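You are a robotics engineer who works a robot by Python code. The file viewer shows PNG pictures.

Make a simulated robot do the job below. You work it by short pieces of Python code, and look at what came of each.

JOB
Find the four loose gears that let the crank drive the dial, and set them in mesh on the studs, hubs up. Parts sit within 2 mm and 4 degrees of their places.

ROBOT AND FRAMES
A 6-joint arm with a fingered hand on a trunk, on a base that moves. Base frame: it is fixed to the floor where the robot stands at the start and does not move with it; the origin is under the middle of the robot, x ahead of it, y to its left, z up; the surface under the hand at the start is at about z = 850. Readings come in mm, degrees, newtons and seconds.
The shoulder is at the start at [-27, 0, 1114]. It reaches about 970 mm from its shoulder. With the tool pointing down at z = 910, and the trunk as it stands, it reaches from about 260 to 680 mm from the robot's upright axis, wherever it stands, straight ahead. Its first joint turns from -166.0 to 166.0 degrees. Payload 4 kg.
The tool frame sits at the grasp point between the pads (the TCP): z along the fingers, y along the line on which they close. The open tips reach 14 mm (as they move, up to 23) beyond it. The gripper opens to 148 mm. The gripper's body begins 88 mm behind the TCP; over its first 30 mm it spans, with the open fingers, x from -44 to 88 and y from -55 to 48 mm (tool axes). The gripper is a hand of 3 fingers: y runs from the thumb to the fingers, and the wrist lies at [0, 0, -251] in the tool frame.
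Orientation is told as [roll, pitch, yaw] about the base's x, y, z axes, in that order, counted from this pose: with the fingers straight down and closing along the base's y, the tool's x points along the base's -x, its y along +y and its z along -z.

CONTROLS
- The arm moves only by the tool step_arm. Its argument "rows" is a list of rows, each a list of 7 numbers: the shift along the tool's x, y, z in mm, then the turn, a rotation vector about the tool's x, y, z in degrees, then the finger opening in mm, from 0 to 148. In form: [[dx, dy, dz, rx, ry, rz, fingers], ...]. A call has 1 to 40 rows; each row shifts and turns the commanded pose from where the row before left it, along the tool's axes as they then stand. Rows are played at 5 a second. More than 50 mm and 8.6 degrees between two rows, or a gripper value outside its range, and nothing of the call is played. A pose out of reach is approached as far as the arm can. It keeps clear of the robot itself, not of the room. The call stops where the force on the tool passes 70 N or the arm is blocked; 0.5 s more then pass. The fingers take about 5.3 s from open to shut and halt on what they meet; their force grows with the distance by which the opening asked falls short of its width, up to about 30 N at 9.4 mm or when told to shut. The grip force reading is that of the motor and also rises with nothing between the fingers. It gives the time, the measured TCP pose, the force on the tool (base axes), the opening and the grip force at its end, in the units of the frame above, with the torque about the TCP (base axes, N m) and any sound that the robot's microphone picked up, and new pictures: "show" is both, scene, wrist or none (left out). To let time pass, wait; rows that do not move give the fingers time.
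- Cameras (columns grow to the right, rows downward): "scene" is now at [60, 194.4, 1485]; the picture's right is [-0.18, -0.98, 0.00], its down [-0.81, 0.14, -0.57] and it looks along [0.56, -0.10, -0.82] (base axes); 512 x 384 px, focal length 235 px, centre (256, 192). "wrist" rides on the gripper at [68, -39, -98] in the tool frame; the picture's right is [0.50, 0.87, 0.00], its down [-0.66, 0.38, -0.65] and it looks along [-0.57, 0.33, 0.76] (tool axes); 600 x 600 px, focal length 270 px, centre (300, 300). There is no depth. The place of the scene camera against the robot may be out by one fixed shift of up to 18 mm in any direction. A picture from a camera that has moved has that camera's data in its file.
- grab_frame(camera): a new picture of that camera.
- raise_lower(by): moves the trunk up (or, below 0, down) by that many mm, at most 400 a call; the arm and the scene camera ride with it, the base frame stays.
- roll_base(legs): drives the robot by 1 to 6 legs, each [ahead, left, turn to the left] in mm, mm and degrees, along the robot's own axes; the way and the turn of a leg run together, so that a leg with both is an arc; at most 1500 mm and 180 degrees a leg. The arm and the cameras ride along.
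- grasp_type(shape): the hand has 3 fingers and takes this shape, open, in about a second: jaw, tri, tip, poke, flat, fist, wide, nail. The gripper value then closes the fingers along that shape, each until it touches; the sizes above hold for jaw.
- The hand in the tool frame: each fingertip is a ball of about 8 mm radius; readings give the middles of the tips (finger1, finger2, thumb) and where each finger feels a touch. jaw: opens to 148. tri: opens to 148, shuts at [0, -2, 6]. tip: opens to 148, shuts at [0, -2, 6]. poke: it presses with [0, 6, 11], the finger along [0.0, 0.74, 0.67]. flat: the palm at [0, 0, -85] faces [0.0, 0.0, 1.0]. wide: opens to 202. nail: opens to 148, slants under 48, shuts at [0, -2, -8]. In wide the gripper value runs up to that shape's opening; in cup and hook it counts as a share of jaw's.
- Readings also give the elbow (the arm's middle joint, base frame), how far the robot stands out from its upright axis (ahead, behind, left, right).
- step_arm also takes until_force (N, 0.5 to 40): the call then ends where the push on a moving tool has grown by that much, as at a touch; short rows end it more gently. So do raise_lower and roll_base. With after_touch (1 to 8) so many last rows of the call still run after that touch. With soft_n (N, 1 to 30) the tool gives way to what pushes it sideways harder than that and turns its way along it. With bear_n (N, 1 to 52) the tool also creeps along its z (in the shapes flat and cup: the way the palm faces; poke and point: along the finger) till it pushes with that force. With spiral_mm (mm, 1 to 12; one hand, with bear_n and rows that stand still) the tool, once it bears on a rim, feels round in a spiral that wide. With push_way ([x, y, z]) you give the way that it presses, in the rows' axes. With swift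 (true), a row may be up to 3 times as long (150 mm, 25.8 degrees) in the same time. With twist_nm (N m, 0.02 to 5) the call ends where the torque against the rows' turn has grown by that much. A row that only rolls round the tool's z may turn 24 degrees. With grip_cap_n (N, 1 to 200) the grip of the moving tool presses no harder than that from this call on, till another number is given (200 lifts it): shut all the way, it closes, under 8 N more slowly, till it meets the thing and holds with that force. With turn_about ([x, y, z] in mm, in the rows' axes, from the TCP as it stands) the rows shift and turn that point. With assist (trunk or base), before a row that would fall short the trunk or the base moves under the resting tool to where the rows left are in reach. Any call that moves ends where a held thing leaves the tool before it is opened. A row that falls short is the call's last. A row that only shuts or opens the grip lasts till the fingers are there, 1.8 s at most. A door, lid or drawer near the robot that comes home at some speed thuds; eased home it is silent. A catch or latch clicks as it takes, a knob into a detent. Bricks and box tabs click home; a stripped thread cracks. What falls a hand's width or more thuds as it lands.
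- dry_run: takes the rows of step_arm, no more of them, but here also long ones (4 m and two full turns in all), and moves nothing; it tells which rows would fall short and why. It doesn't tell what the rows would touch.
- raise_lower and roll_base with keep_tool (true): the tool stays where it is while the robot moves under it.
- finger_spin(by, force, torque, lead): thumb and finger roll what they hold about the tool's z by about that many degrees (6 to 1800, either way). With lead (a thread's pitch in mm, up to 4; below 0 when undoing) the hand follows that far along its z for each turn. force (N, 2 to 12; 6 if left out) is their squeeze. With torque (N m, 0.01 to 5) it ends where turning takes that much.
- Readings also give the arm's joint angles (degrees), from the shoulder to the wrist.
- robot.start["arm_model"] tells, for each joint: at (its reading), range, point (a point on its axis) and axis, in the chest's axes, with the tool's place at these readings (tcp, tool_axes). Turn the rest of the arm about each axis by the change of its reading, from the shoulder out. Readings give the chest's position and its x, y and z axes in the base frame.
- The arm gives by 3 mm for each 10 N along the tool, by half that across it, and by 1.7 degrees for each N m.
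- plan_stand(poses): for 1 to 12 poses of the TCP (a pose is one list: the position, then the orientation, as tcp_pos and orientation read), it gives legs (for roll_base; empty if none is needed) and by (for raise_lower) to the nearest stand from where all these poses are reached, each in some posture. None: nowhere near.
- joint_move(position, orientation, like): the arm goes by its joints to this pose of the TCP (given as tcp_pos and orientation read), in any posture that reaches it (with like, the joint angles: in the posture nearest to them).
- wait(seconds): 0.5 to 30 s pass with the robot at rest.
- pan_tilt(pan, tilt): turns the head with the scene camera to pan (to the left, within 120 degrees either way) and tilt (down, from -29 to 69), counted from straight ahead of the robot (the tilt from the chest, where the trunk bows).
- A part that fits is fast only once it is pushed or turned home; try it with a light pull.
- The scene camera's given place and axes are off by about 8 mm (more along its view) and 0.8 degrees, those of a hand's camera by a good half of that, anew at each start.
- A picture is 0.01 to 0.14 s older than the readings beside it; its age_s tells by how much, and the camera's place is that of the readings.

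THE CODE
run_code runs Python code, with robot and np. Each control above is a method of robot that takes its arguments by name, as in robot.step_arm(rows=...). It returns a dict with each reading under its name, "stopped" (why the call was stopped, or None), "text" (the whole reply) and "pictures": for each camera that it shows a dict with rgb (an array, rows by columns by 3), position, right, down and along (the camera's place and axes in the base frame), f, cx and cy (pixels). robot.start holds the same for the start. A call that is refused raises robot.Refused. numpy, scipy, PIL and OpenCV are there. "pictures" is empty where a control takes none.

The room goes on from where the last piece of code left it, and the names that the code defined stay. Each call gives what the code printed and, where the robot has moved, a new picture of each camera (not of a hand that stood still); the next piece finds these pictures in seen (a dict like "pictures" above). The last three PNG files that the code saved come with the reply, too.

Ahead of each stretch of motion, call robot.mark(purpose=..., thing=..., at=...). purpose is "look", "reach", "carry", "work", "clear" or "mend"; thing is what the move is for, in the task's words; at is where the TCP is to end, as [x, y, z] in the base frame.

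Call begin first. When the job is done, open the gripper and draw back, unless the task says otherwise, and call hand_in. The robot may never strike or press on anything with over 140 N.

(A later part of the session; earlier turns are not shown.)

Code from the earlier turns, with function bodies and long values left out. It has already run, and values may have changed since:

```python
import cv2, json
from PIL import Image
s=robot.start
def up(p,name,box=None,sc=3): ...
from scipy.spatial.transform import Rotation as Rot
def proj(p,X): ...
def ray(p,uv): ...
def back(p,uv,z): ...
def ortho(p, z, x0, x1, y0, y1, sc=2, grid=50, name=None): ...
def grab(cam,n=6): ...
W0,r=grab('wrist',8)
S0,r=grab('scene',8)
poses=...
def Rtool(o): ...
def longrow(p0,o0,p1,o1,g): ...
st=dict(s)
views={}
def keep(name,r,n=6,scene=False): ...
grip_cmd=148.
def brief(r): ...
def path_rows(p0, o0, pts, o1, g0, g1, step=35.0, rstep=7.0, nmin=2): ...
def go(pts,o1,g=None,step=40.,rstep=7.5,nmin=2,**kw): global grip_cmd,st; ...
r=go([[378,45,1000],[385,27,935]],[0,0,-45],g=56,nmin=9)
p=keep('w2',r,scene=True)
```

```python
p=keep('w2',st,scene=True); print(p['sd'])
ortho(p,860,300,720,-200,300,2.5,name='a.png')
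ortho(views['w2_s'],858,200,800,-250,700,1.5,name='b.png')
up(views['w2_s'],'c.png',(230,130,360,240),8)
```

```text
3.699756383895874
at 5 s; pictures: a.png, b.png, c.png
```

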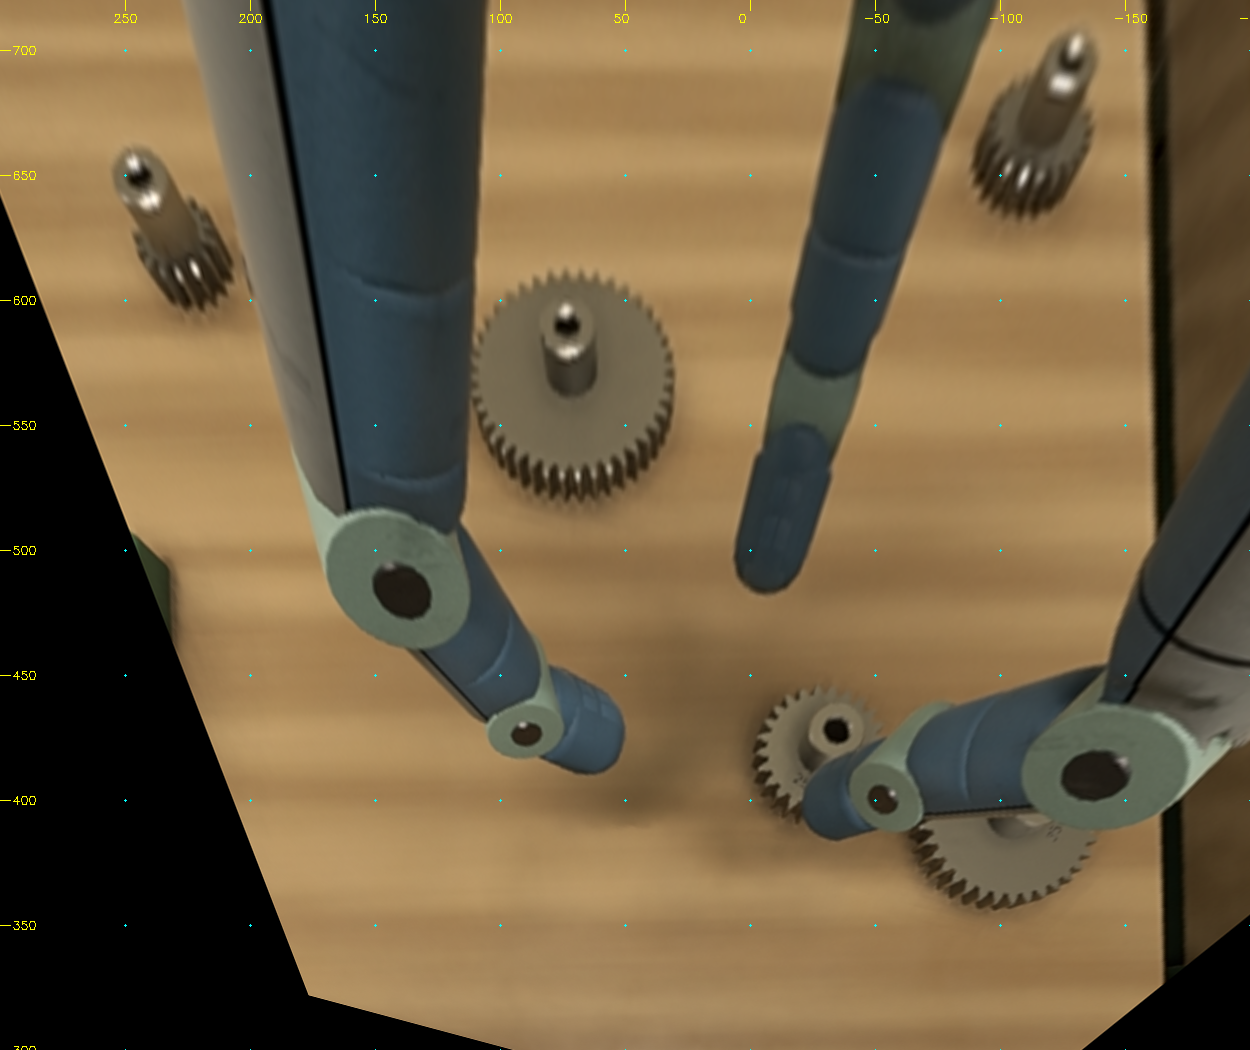

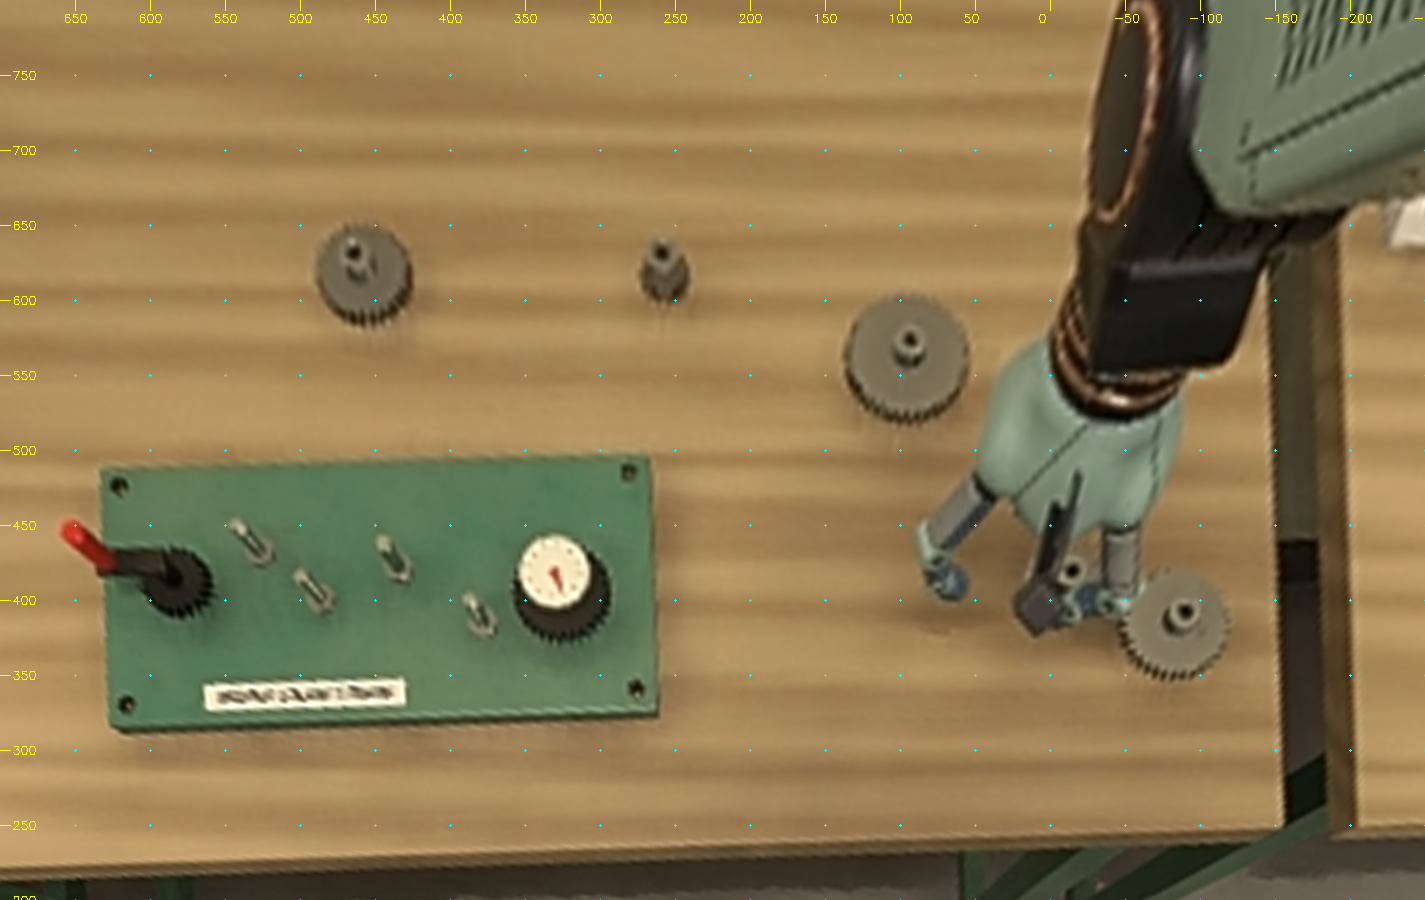

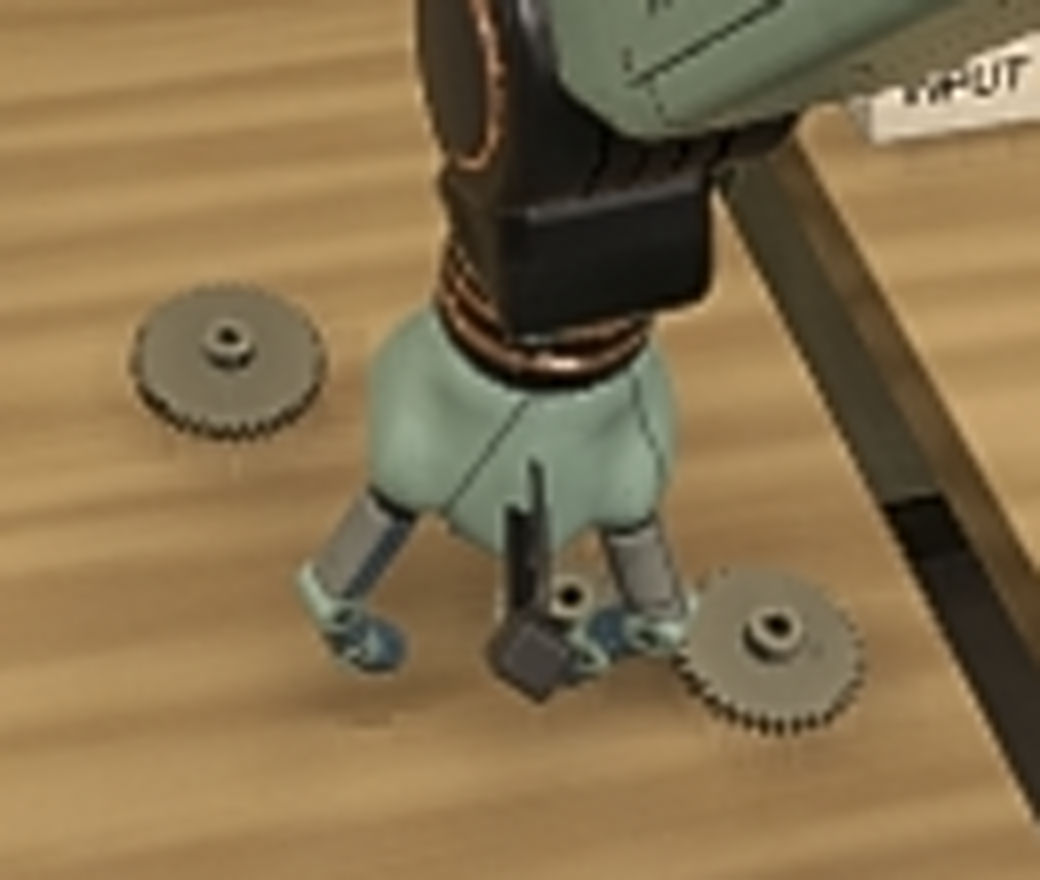

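```python
PT={'A':[622,430,876],'B':[620,231,876],'C':[568,74,876],'D0':[385,29,876],'D':[419,-28,876],'E':[393,-100,876],'F':[660,-112,876],
'sc1':[351,259,862],'sc2':[494,262,862],'sc3':[487,598,862],'sc4':[343,593,862],'dial':[408,304,898],
't1':[443,504,894],'t2':[411,464,894],'t3':[431,413,894],'t4':[395,359,894]}
def crops(p,items,name,h=14,sc=8,cols=6):
    tiles=[]
    for k,uv in items:
        u0=int(round(uv[0]))-h; v0=int(round(uv[1]))-h
        M=np.array([[1/sc,0,u0+.5/sc-.5],[0,1/sc,v0+.5/sc-.5]])
        t=cv2.warpAffine(p['rgb'],M,(2*h*sc,2*h*sc),flags=cv2.INTER_CUBIC|cv2.WARP_INVERSE_MAP)
        t=np.clip(t*1.3,0,255).astype(np.uint8)
        c=(int((uv[0]-u0)*sc),int((uv[1]-v0)*sc))
        cv2.drawMarker(t,c,(0,255,255),cv2.MARKER_CROSS,7,1)
        cv2.putText(t,'%s %.1f %.1f'%(k,uv[0],uv[1]),(2,12),0,0.45,(255,255,0),1)
        t[-1]=255;t[:,-1]=255
        tiles.append(t)
    while len(tiles)%cols: tiles.append(np.zeros_like(tiles[0]))
    im=np.vstack([np.hstack(tiles[i:i+cols]) for i in range(0,len(tiles),cols)])
    if name: Image.fromarray(im).save(name)
    return im
sel={'w0':['B','D0','sc1','sc2','sc3','sc4','dial','t1','t2','t3','t4'],'w1':['A','B','C','E','sc1','sc2','sc3','dial','t1'],'w2':['B','C','D','F']}
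for (v,ks),n in zip(sel.items(),'abc'):
    crops(views[v],[(k,proj(views[v],PT[k])) for k in ks],n+'.png')
```

```text
at 5 s; pictures: a.png, b.png, c.png
```

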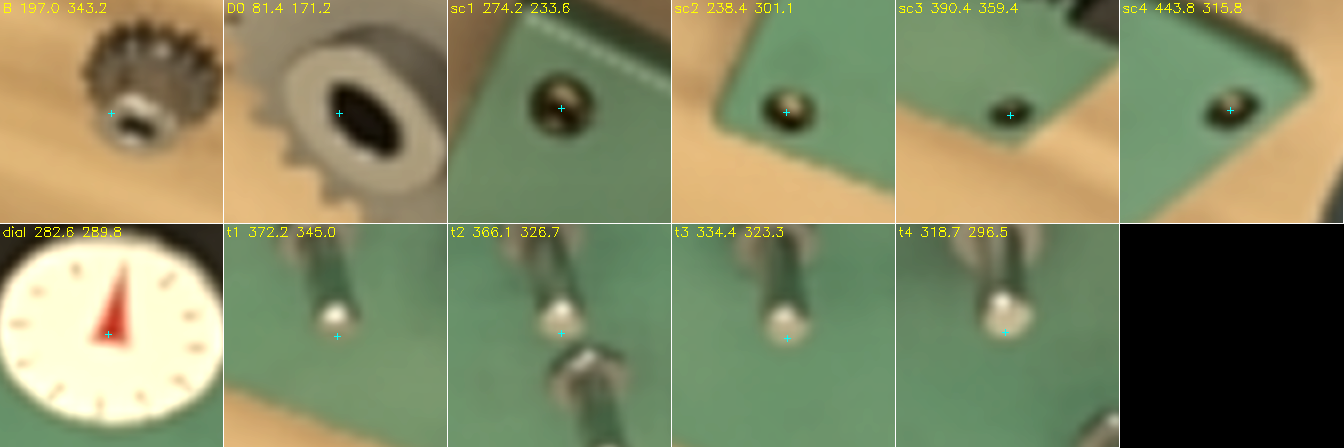

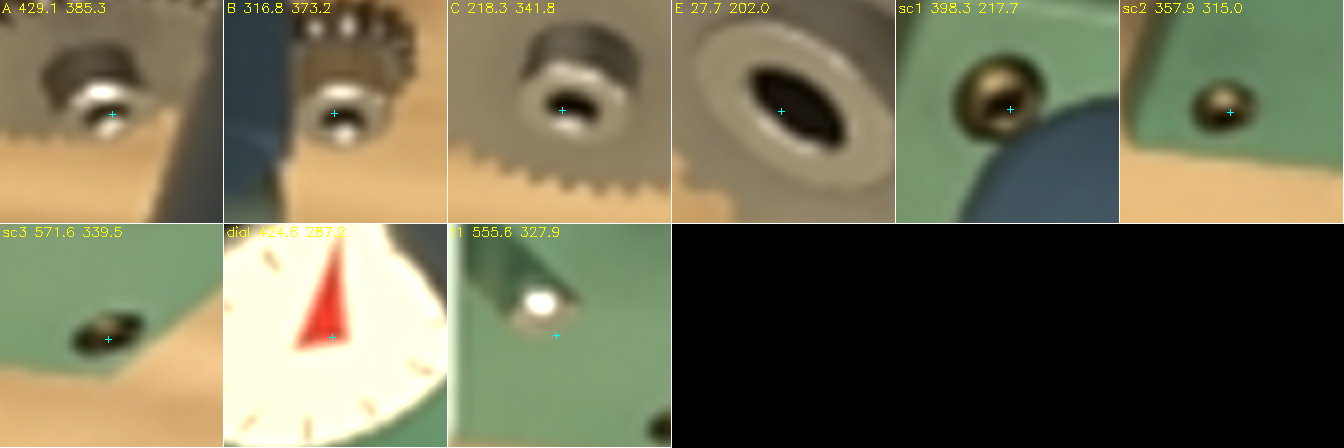

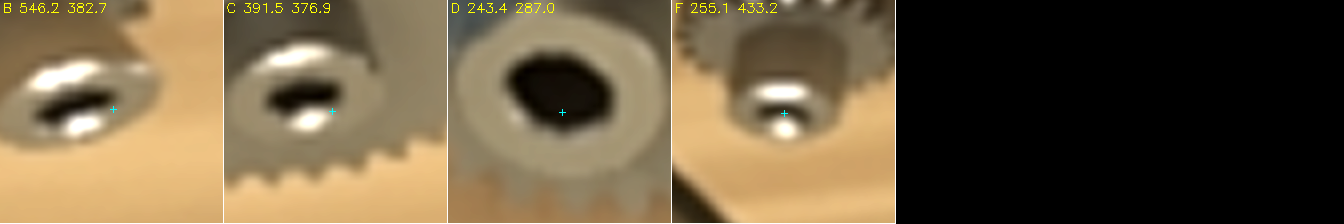

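```python
from scipy.optimize import least_squares
OBS={'w0':{'B':(200.1,344.8),'D0':(84.65,172.1),'sc1':(274.2,233.4),'sc2':(238.65,300.85),'sc3':(390.4,359.15),'sc4':(443.9,315.7),'dial':(283.1,289.05),'t1':(372.1,343.5),'t2':(366.1,325.3),'t3':(334.3,322.05),'t4':(318.95,295.0)},
'w1':{'A':(428.35,385.2),'B':(317.8,373.7),'C':(219.55,341.55),'E':(29.7,201.5),'sc1':(396.9,216.45),'sc2':(357.15,314.4),'sc3':(571.5,338.9),'dial':(423.35,285.45),'t1':(554.2,325.15)},
'w2':{'B':(541.45,382.6),'C':(388.0,375.4),'D':(243.15,284.6),'F':(255.1,433.2)}}
def corr(p,c,e=np.zeros(6)):
    Rm=np.stack([p['right'],p['down'],p['along']],1)
    pos=p['position']+Rm@c[:3]+e[:3]
    Rm=Rot.from_rotvec(np.radians(e[3:6])).as_matrix()@Rm@Rot.from_rotvec(np.radians(c[3:6])).as_matrix()
    q=dict(p); q.update(position=pos,right=Rm[:,0],down=Rm[:,1],along=Rm[:,2],f=p['f']*(1+c[6]/100)); return q
def undist(uv,k):
    d=(np.array(uv)-300)/269.8; return 300+269.8*d*(1+k/100*(d@d))
GROUPS=[['A','B','C','D0','D','E','F'],['sc1','sc2','sc3','sc4'],['t1','t2','t3','t4']]
def BA(sf=1e-3,sk=1e-3,sp=0.4,sr=0.1,verbose=True):
    names=sorted({k for v in OBS.values() for k in v}); vs=list(OBS)
    x0=np.r_[np.zeros(8),np.zeros(6*len(vs)),np.concatenate([PT[k] for k in names])]
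    def res(x,show=False):
        c=x[:8];E=x[8:8+6*len(vs)].reshape(-1,6);P=dict(zip(names,x[8+6*len(vs):].reshape(-1,3)))
        out=[c/np.array([3,3,4,.35,.35,.35,sf,sk]),(E/np.array([sp]*3+[sr]*3)).ravel()]
        for v,e in zip(vs,E):
            q=corr(views[v],c,e)
            d=proj(q,np.array([P[k] for k in OBS[v]]))-np.array([undist(u,c[7]) for u in OBS[v].values()])
            out.append(d.ravel()/0.3)
            if show: print(v,e.round(2),{k:tuple(a.round(1).tolist()) for k,a in zip(OBS[v],d)})
        for g in GROUPS:
            z=np.array([P[k][2] for k in g if k in P]); out.append((z-z.mean())/0.1)
        return np.concatenate(out)
    sol=least_squares(res,x0); x=sol.x
    sd=np.sqrt(np.diag(np.linalg.inv(sol.jac.T@sol.jac)))
    P=dict(zip(names,x[8+6*len(vs):].reshape(-1,3)));SD=dict(zip(names,sd[8+6*len(vs):].reshape(-1,3)))
    print('cost',round(sol.cost,1),'cam',x[:8].round(2),'sd',sd[:8].round(2))
    if verbose:
        res(x,True)
        for k in names: print(k,P[k].round(1),SD[k].round(1))
    return x[:8],dict(zip(vs,x[8:8+6*len(vs)].reshape(-1,6))),P
np.set_printoptions(suppress=True,linewidth=160)
for v in ['w0','w1','w2']:
    p=views[v];Rt=Rtool(p['ori']);print(v,(Rt.T@(p['position']-p['tcp'])).round(2),(Rt.T@p['along']).round(4))
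CAM,EV,PP=BA()
BA(sf=2,sk=3);
```

```text
w0 [ 68.2 -39.4 -99.8] [-0.5663  0.3267  0.7567]
w1 [ 67.67 -39.61 -99.69] [-0.5675  0.3256  0.7562]
w2 [ 68.21 -39.49 -99.49] [-0.5659  0.3274  0.7567]
cost 1.6 cam [ 1.77 -1.25 -1.92  0.16 -0.27 -0.02 -0.   -0.  ] sd [2.22 2.84 3.71 0.27 0.25 0.28 0.   0.  ]
w0 [-0.09 -0.07 -0.02 -0.04  0.   -0.02] {'B': (-0.1, 0.1), 'D0': (-0.0, 0.0), 'sc1': (0.0, -0.1), 'sc2': (0.0, -0.0), 'sc3': (-0.0, 0.1), 'sc4': (-0.0, 0.0), 'dial': (0.0, -0.0), 't1': (0.0, -0.1), 't2': (0.0, -0.0), 't3': (0.0, 0.0), 't4': (-0.0, 0.0)}
w1 [ 0.1   0.04  0.06  0.04 -0.02 -0.02] {'A': (-0.0, -0.0), 'B': (0.0, -0.0), 'C': (-0.0, -0.1), 'E': (0.0, -0.0), 'sc1': (0.0, 0.1), 'sc2': (-0.0, 0.0), 'sc3': (0.0, -0.1), 'dial': (-0.0, 0.0), 't1': (-0.0, 0.1)}
w2 [-0.01  0.04 -0.04 -0.02  0.02  0.02] {'B': (-0.0, -0.1), 'C': (0.0, 0.1), 'D': (-0.0, 0.0), 'F': (-0.0, 0.0)}
A [631.2 436.7 867.2] [7.3 5.6 5.1]
B [630.9 235.5 867.2] [7.2 4.  5.1]
C [575.3  73.  867.2] [6.9 3.1 5.1]
D [420.5 -30.  867.2] [4.8 3.2 5.1]
D0 [386.9  25.  867.2] [4.7 2.7 5.1]
E [ 394.1 -107.2  867.2] [4.9 3.7 5.1]
F [ 675.8 -119.5  867.2] [9.8 5.1 5.1]
dial [404.4 302.3 896.8] [4.9 3.7 5.2]
sc1 [347.1 256.5 863.5] [4.3 3.2 5.4]
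sc2 [489.1 259.5 863.5] [6.  3.7 5.4]
sc3 [481.8 591.5 863.5] [6.4 6.9 5.4]
sc4 [339.3 587.4 863.5] [5.1 6.2 5.4]
t1 [437.7 499.1 892.5] [5.6 5.7 5.3]
t2 [406.6 460.3 892.5] [5.3 5.1 5.3]
t3 [427.  409.7 892.5] [5.4 4.7 5.3]
t4 [390.5 356.3 892.5] [4.9 4.1 5.3]
cost 1.0 cam [ 1.02 -0.5  -0.77  0.14 -0.12  0.01 -1.08 -0.06] sd [2.46 2.93 3.86 0.28 0.3  0.28 1.   0.41]
w0 [-0.06 -0.03 -0.02 -0.02  0.    0.01] {'B': (-0.1, 0.1), 'D0': (0.0, 0.0), 'sc1': (-0.1, -0.0), 'sc2': (0.1, 0.0), 'sc3': (-0.0, 0.1), 'sc4': (-0.0, 0.0), 'dial': (0.0, -0.0), 't1': (0.0, -0.1), 't2': (0.0, -0.0), 't3': (-0.0, -0.0), 't4': (0.0, -0.0)}
w1 [ 0.07  0.01  0.04  0.03 -0.01 -0.03] {'A': (0.0, 0.0), 'B': (0.0, -0.0), 'C': (0.0, -0.1), 'E': (-0.0, 0.0), 'sc1': (0.1, 0.0), 'sc2': (-0.1, 0.0), 'sc3': (0.0, -0.0), 'dial': (-0.0, 0.0), 't1': (-0.0, 0.1)}
w2 [-0.01  0.02 -0.02 -0.01  0.01  0.02] {'B': (0.0, -0.1), 'C': (0.0, 0.0), 'D': (-0.0, 0.0), 'F': (0.0, 0.0)}
A [630.4 437.7 870.2] [7.8 5.9 6. ]
B [629.5 235.5 870.2] [7.6 4.  6. ]
C [573.5  73.1 870.2] [7.4 3.1 6. ]
D [419.3 -29.4 870.2] [5.  3.4 6. ]
D0 [385.7  26.  870.2] [5.  2.9 6. ]
E [ 392.9 -105.5  870.2] [5.2 4.  6. ]
F [ 674.1 -118.8  870.2] [10.1  5.3  6. ]
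dial [404.  302.6 898.4] [5.  3.7 5.4]
sc1 [346.4 256.5 865.3] [4.5 3.2 5.8]
sc2 [488.6 259.8 865.3] [6.2 3.7 5.8]
sc3 [481.6 594.5 865.3] [6.7 7.5 5.8]
sc4 [338.2 589.7 865.3] [5.4 6.7 5.8]
t1 [437.5 501.1 894.1] [5.9 6.1 5.6]
t2 [406.1 461.7 894.1] [5.5 5.4 5.6]
t3 [426.7 410.7 894.1] [5.6 4.9 5.6]
t4 [390.  356.8 894.1] [5.1 4.2 5.6]
at 5 s; pictures: none, as the robot has not moved
```

```python
PT.update({k:list(v) for k,v in PP.items()})
robot.mark(purpose='reach',thing='25-tooth loose gear',at=[419.5,-29.5,897])
r=go([[415,-22,930],[419.5,-29.5,897]],[0,0,-45],g=34,nmin=6)
p=keep('w3',r,scene=True)
up(p,'a.png',(200,180,400,380),5)
ortho(corr(p,CAM),858,370,470,-80,20,8,grid=10,name='b.png')
```

```text
{'t': 6.4, 'stopped': None, 'tcp_pos': [419.5, -29.4, 897.8], 'orientation': [-0.2, -0.1, -45.0], 'contact_force': [0.6, 1.0, -0.2], 'ft_torque': [-0.01, -0.03, 0.02], 'finger_gap': 34.8, 'grip_force': 0.0, 'fingertips': [[19.6, 11.7, 5.1], [-20.2, 10.6, 4.5], [-0.9, -24.9, 4.4]]}
joint angles: [3.9, 22.7, 0.0, 115.7, 0.7, 33.4, -49.5] | joints allow a turn about the tool's z of: [220.0, -120.0]
at 6 s; pictures: scene, wrist, a.png, b.png
```

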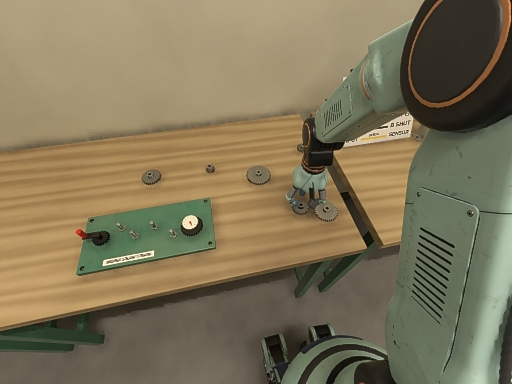

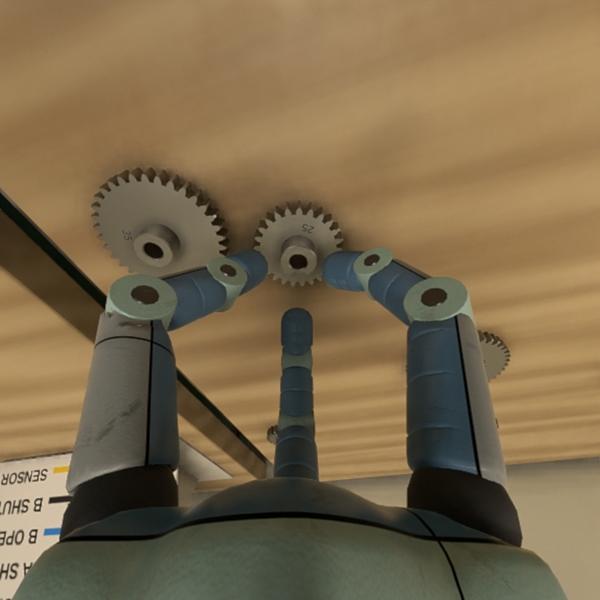

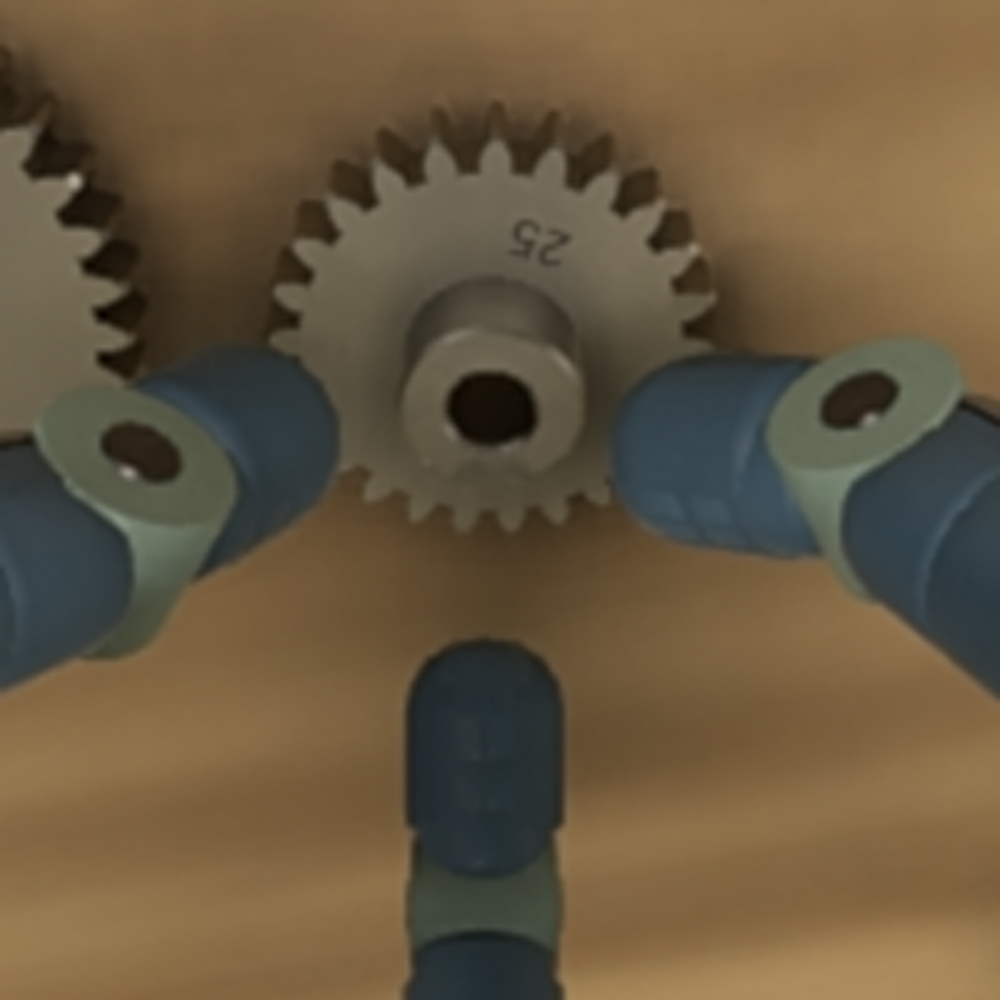

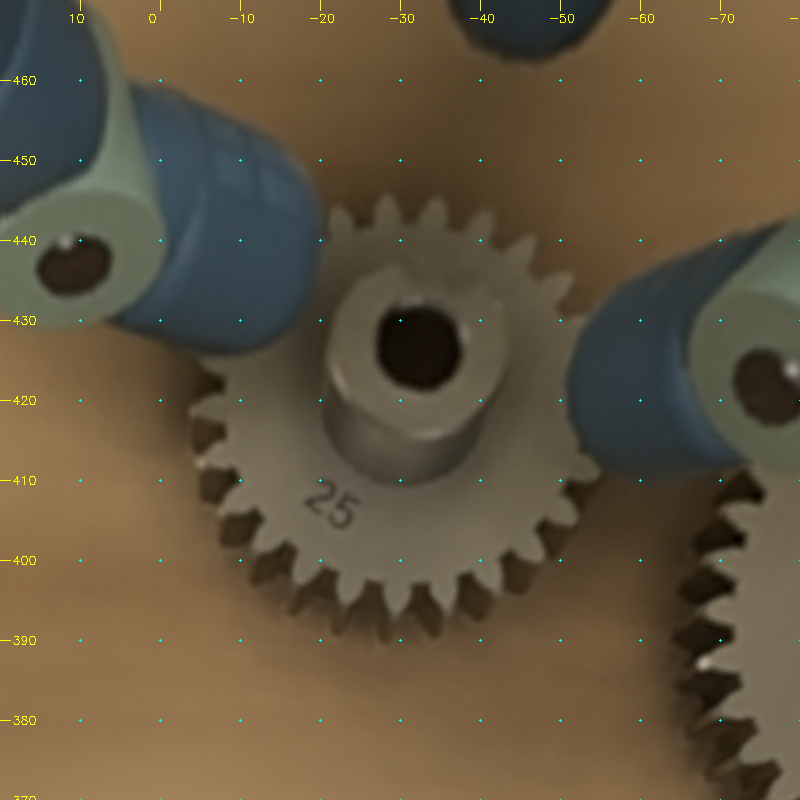

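```python
def rel(dlist,g=None,**kw):
    # dlist: rows of base-frame [dx,dy,dz,(dyaw),(grip)]
    global st,grip_cmd
    if g is None: g=grip_cmd
    R=Rtool(st['orientation']);rows=[]
    for d in dlist:
        dy=d[3] if len(d)>3 else 0.
        if len(d)>4: g=d[4]
        rv=R.T@np.array([0,0,dy])
        rows.append([float(x) for x in list(R.T@np.array(d[:3],float))+list(rv)+[g]])
        R=R@Rot.from_rotvec(np.radians(rv)).as_matrix()
    r=robot.step_arm(rows=rows,**kw); st=r; grip_cmd=g; brief(r); return r
robot.mark(purpose='reach',thing='25-tooth loose gear',at=[420,-30,870])
r=rel([[0.2,-0.2,-4,30],[0.2,-0.2,-5,29],[0.2,-0.1,-5],[0,0,-4],[0,0,-3],[0,0,-2]]+[[0,0,-1]]*11,until_force=2.5)
p=keep('w4',r)
up(p,'a.png',(200,180,400,380),5)
```

```text
Traceback (most recent call last):
  File "code11", line 15, in <module>
    r=rel([[0.2,-0.2,-4,30],[0.2,-0.2,-5,29],[0.2,-0.1,-5],[0,0,-4],[0,0,-3],[0,0,-2]]+[[0,0,-1]]*11,until_force=2.5)
  File "code11", line 13, in rel
    r=robot.step_arm(rows=rows,**kw); st=r; grip_cmd=g; brief(r); return r
Refused: row 1 steps farther than a row can; nothing moved
at 6 s; pictures: scene, wrist
```

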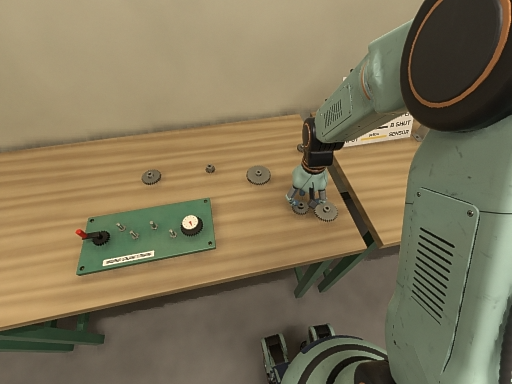

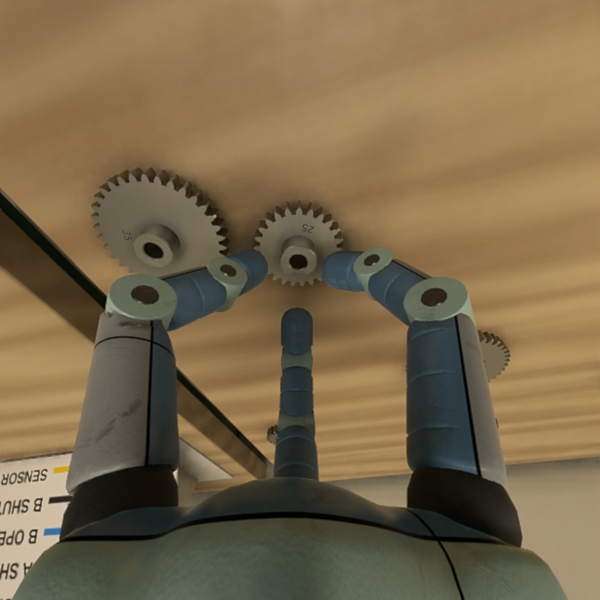

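```python
r=rel([[0.2,-0.2,-4],[0.2,-0.2,-5],[0.2,-0.1,-5],[0,0,-4],[0,0,-3],[0,0,-2]]+[[0,0,-1]]*11,g=29,until_force=2.5)
p=keep('w4',r)
up(p,'a.png',(200,180,400,380),5)
```

```text
{'t': 8.4, 'stopped': "stopped in row 8: the force on the tool changed by as much as was asked; the commanded pose now lies on the row's line, as far along as the tool got", 'tcp_pos': [420.2, -30.2, 875.0], 'orientation': [-0.1, -0.2, -45.0], 'contact_force': [0.1, -0.7, 0.4], 'ft_torque': [0.04, -0.04, -0.03], 'finger_gap': 29.6, 'grip_force': 0.1, 'fingertips': [[19.0, 11.0, 6.5], [-19.6, 10.6, 5.6], [0.6, -22.1, 5.1]]}
touch: [[17.9, 10.5, 14.2], -, -] | joint angles: [3.8, 25.6, 0.0, 115.7, 0.8, 30.4, -49.5] | joints allow a turn about the tool's z of: [220.0, -120.0] | stopped in row 8: the force on the tool changed by as much as was asked; the commanded pose now lies on the row's line, as far along as the tool got
at 8 s; pictures: scene, wrist, a.png
```

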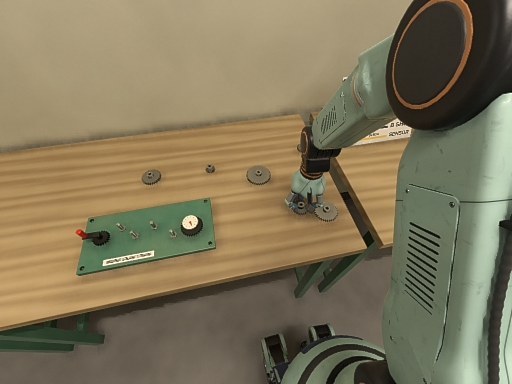

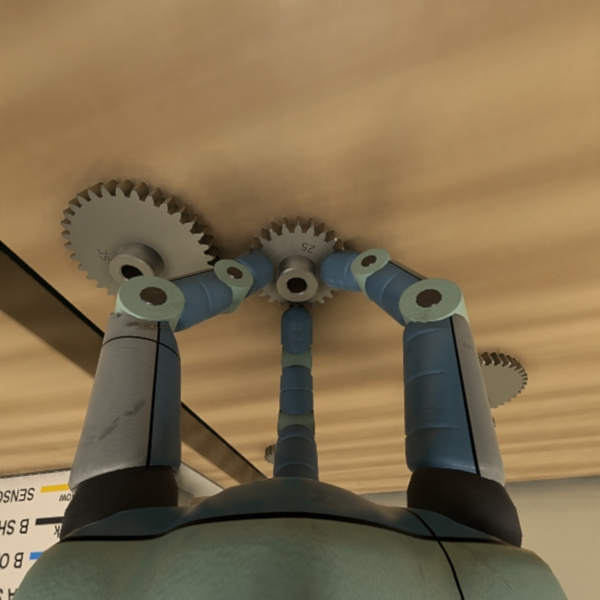

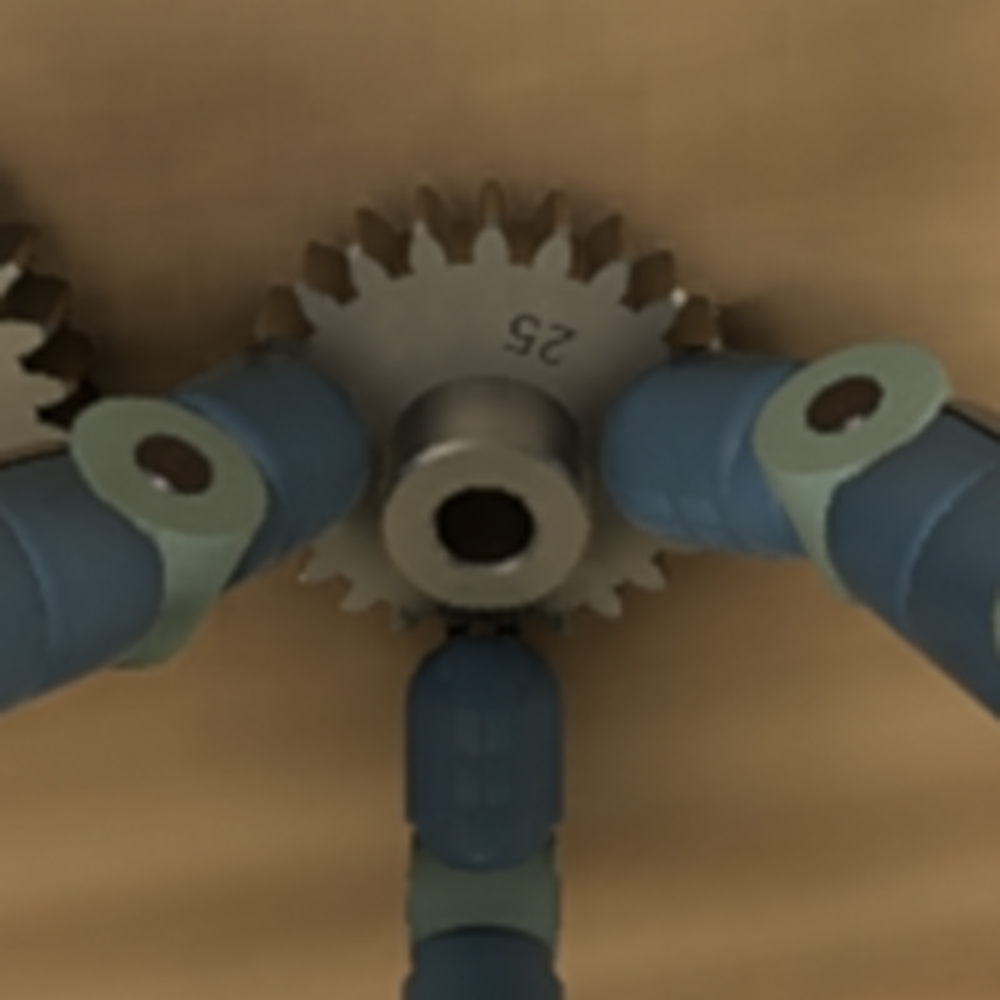

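```python
r=rel([[0,0,0.3,0,22],[0,0,0,0,13],[0,0,0,0,13]])
p=keep('w5',r)
up(p,'a.png',(200,180,400,380),5)
```

```text
{'t': 9.8, 'stopped': None, 'tcp_pos': [420.2, -30.3, 874.9], 'orientation': [-0.2, -0.2, -45.0], 'contact_force': [0.2, -0.6, 0.0], 'ft_torque': [-0.02, -0.03, 0.0], 'finger_gap': 25.7, 'grip_force': 20.7, 'fingertips': [[12.3, 7.6, 4.3], [-11.2, 6.1, 1.7], [0.0, -16.5, 4.0]]}
mean force: [0.59, -0.36, -0.09] | touch: [[8.7, 5.2, 3.7], [-6.8, 4.8, 4.3], [0.0, -12.5, 3.6]] | joint angles: [3.8, 25.6, 0.0, 115.8, 0.7, 30.4, -49.4] | joints allow a turn about the tool's z of: [220.0, -120.0]
at 10 s; pictures: scene, wrist, a.png
```

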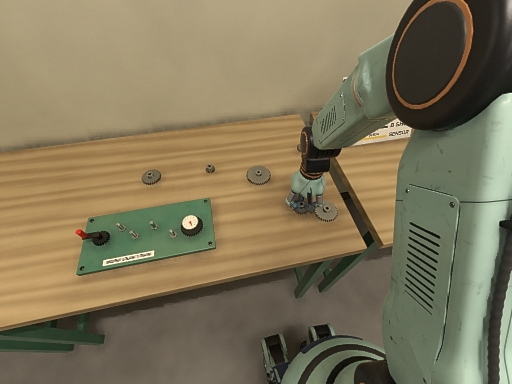

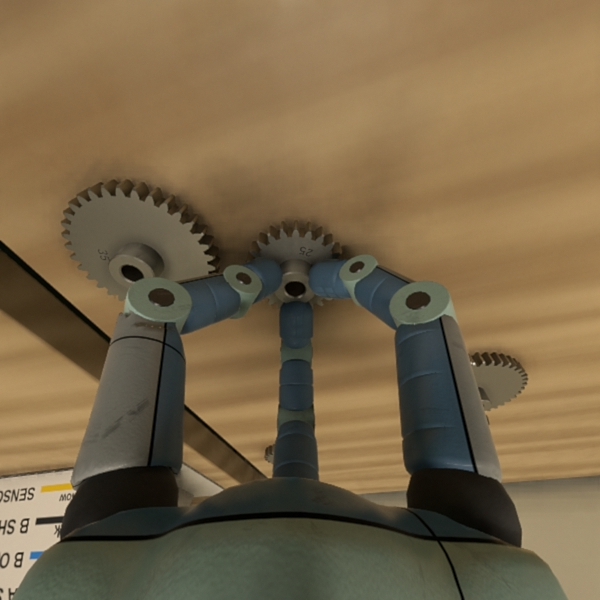

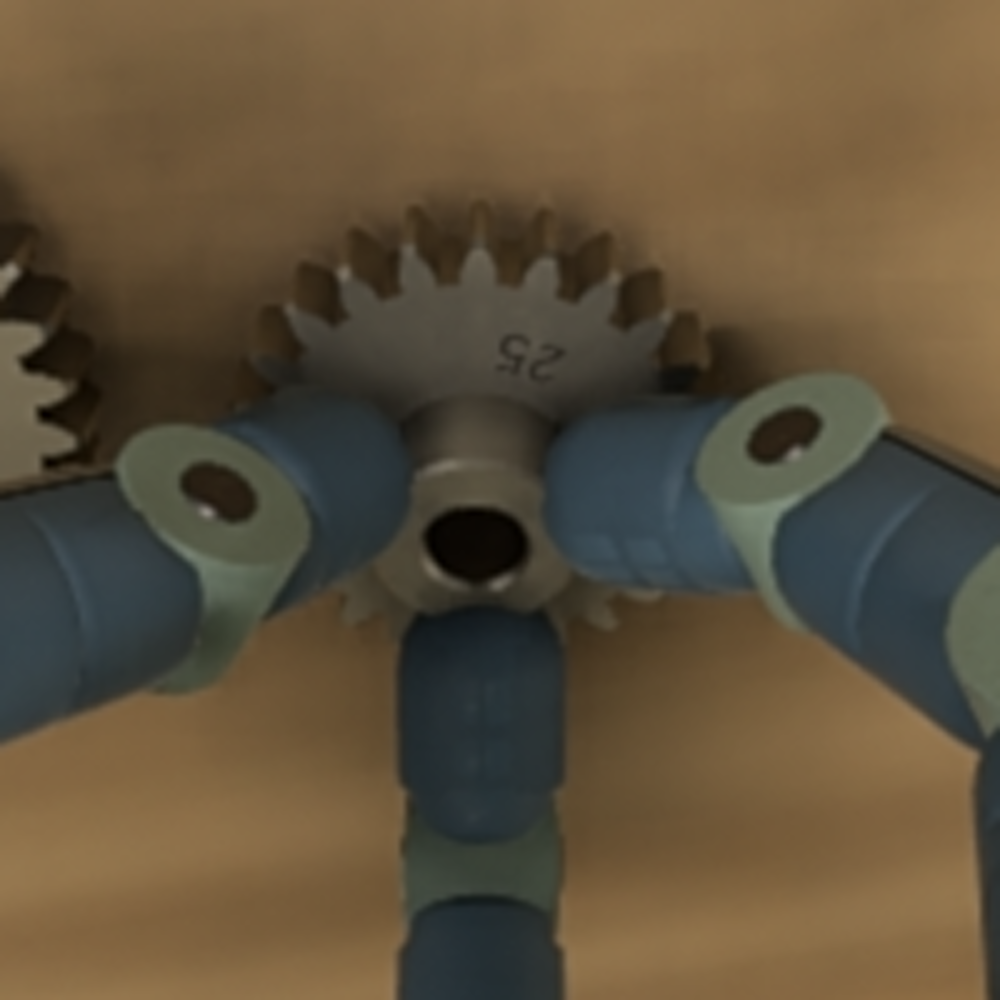

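```python
from scipy.optimize import minimize
from scipy.ndimage import map_coordinates, gaussian_filter
SH=dict(add=2.0,ded=2.5,th=2.8,T=10.,H=12.,rh=10.5,rb=5.0)
def outline(N,sh,nf=4):
    rp=N*1.0; rb=rp*np.cos(np.radians(20)); inv=lambda a:np.tan(a)-a
    rr=np.linspace(rp-sh['ded'],rp+sh['add'],nf+1)
    ha=sh['th']/2/rp+inv(np.radians(20))-inv(np.arccos(np.clip(rb/rr,0,1)))
    a=np.r_[-ha,ha[::-1],np.pi/N]; r=np.r_[rr,rr[::-1],rr[0]]
    A=(a[None]+2*np.pi*np.arange(N)[:,None]/N).ravel(); Rr=np.tile(r,N)
    return np.stack([Rr*np.cos(A),Rr*np.sin(A)],1)
def circ(r,n): a=np.arange(n)*2*np.pi/n; return np.stack([r*np.cos(a),r*np.sin(a)],1)
def gR(x): return Rot.from_rotvec(np.radians([x[4],x[5],0])).as_matrix()@Rot.from_euler('z',x[3],degrees=True).as_matrix()
def gX(x,xy,z): return np.c_[xy,np.full(len(xy),z)]@gR(x).T+np.array(x[:3])
def loops(N,sh,hub=True):
    o=outline(N,sh); L=[(o,0.),(o,-sh['T'])]
    if hub: L+=[(circ(sh['rh'],50),0.),(circ(sh['rh'],50),sh['H']),(circ(sh['rb'],36),sh['H']-0.4)]
    return L
def fingermask(p,dil=2):
    f=gaussian_filter(p['rgbf'],(1,1,0)); m=((f[...,2]>f[...,0]*1.02)&(f[...,2]>0.93*f[...,1])&(f.sum(2)>50)).astype(np.uint8)
    return cv2.dilate(m,np.ones((2*dil+1,)*2,np.uint8))>0
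def polymask(polys,S=4):
    m=np.zeros((600*S,600*S),np.uint8)
    for q in polys: cv2.fillPoly(m,[np.round(np.array(q)*S).astype(np.int32)],1)
    return m
def cylpoly(p,c,r,z0,z1):
    o=circ(r,40)+c[:2]; uv=proj(p,np.r_[np.c_[o,np.full(40,z0)],np.c_[o,np.full(40,z1)]])
    return cv2.convexHull(uv.astype(np.float32))[:,0]
def visib(p,x,N,sh,hub,occ,bottom=True):
    L=loops(N,sh,hub); fm=fingermask(p); vis=[]
    om=polymask(occ)
    hp=cv2.convexHull(proj(p,np.r_[gX(x,circ(sh['rh']+.5,40),0),gX(x,circ(sh['rh']+.5,40),sh['H'])]).astype(np.float32))[:,0]
    hm=polymask([hp] if hub else [])
    bm=polymask([proj(p,gX(x,L[0][0],z)) for z in np.linspace(-sh['T']+1.0,0,20)])
    for i,(o,z) in enumerate(L):
        mid=(o+np.roll(o,-1,0))/2; X=gX(x,mid,z); uv=proj(p,X); ins=(uv>3).all(1)&(uv<597).all(1); uv=np.clip(uv,1,598)
        I=(uv*4).astype(int); v=ins&~fm[I[:,1]//4,I[:,0]//4]&(om[I[:,1],I[:,0]]==0)
        if i<2: v&=hm[I[:,1],I[:,0]]==0
        if i==1: v&=(bm[I[:,1],I[:,0]]==0)&bottom
        if i==2: v&=((X-np.array(x[:3]))@(p['position']-np.array(x[:3])))>0.3*sh['rh']*np.linalg.norm((p['position']-np.array(x[:3]))[:2])
        vis.append(v)
    return vis
def grads(p,sig):
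    key='g%.2f'%sig
    if key not in p:
        f=np.sqrt(p['rgbf']+10)
        p[key]=np.concatenate([gaussian_filter(f,(sig,sig,0),order=(0,1,0)),gaussian_filter(f,(sig,sig,0),order=(1,0,0))],2)
        from scipy.ndimage import spline_filter
        p[key]=[spline_filter(p[key][...,k],3) for k in range(6)]
    return p[key]
def escore(p,x,N,sh,hub,vis,sig):
    G=grads(p,sig); M=[];D=[]
    for (o,z),v in zip(loops(N,sh,hub),vis):
        uv=proj(p,gX(x,o,z)); nx=np.roll(uv,-1,0); M.append(((uv+nx)/2)[v]); D.append((nx-uv)[v])
    M=np.concatenate(M);D=np.concatenate(D); D/=np.linalg.norm(D,axis=1)[:,None]+1e-9
    g=np.stack([map_coordinates(G[k],[M[:,1]-.5,M[:,0]-.5],order=3,prefilter=False,mode='nearest') for k in range(6)],1)
    gn=np.linalg.norm(g[:,:3]*D[:,1:2]-g[:,3:]*D[:,0:1],axis=1)
    return np.mean(np.sqrt(gn+0.05))
def fitgear(p,x,N,free=(0,1,2,3),sh=None,shfree=(),hub=True,occ=(),scan=True,bottom=True,sigs=(1.0,0.6)):
    sh=dict(sh or SH); x=np.array(x,float); free=list(free)
    sc=np.array([.3,.3,.3,20./N,.7,.7])
    def run(x,sh,sig,free,shfree,it=60):
        vis=visib(p,x,N,sh,hub,occ,bottom)
        def un(d):
            y=x.copy(); y[free]+=d[:len(free)]*sc[free]; s2=dict(sh)
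            for k,e in zip(shfree,d[len(free):]): s2[k]+=e*.3
            return y,s2
        def f(d):
            y,s2=un(d); return -100*escore(p,y,N,s2,hub,vis,sig)
        o=minimize(f,np.zeros(len(free)+len(shfree)),method='L-BFGS-B',bounds=[(-12,12)]*(len(free)+len(shfree)),options=dict(eps=1e-3,maxiter=it))
        return (*un(o.x),-o.fun)
    if scan:
        c=[run(x+np.array([0,0,0,k*360/N/4,0,0]),sh,1.0,[i for i in free if i in(0,1,3)],(),15) for k in range(4)]
        x=max(c,key=lambda t:t[2])[0]
    for sig in sigs: x,sh,sco=run(x,sh,sig,free,shfree)
    return x,sh,sco
def drawgear(p,items,name,box,sc=5,gain=1.4,occ=()):
    im=cv2.resize(np.clip(p['rgbf'][box[1]:box[3],box[0]:box[2]]*gain,0,255).astype(np.uint8),None,fx=sc,fy=sc,interpolation=cv2.INTER_CUBIC)
    for x,N,sh,hub in items:
        for (o,z),v in zip(loops(N,sh,hub),visib(p,x,N,sh,hub,occ)):
            uv=(proj(p,gX(x,o,z))-box[:2])*sc-.5; nx=np.roll(uv,-1,0)
            for a,b in zip(uv[v],nx[v]): cv2.line(im,tuple((a*16).astype(int).tolist()),tuple((b*16).astype(int).tolist()),(255,40,40) if z>=0 else (0,255,255),1,cv2.LINE_AA,4)
    if name: Image.fromarray(im).save(name)
    return im
q=corr(views['w3'],CAM)
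xD,shD,c=fitgear(q,[420.5,-30.5,856,165,0,0],25,shfree=('ded','th','T','H','rh','rb')); print(xD.round(2),shD,c)
xE,shE,c=fitgear(q,[394,-106,856,165,0,0],35,shfree=('ded','th','T','H','rh','rb'),occ=[[(100,272),(170,275),(205,262),(215,250),(250,250),(250,330),(100,330)]]); print(xE.round(2),shE,c)
drawgear(q,[(xD,25,shD,True),(xE,35,shE,True)],'a.png',(80,150,360,310));
```

```text
[422.21 -31.21 853.29 177.98   0.     0.  ] {'add': 2.0, 'ded': np.float64(1.5444498121795145), 'th': np.float64(3.3454476715148473), 'T': np.float64(9.699417252502231), 'H': np.float64(11.763572687448812), 'rh': np.float64(10.672100426466995), 'rb': np.float64(5.011592743240905)} 134.44297369588972
[ 394.01 -106.85  854.1   170.45    0.      0.  ] {'add': 2.0, 'ded': np.float64(1.41539510179011), 'th': np.float64(3.431715050880638), 'T': np.float64(9.98560129462276), 'H': np.float64(12.09532110858557), 'rh': np.float64(10.348115823593043), 'rb': np.float64(4.964688665412021)} 131.3200521609533
at 10 s; pictures: a.png
```

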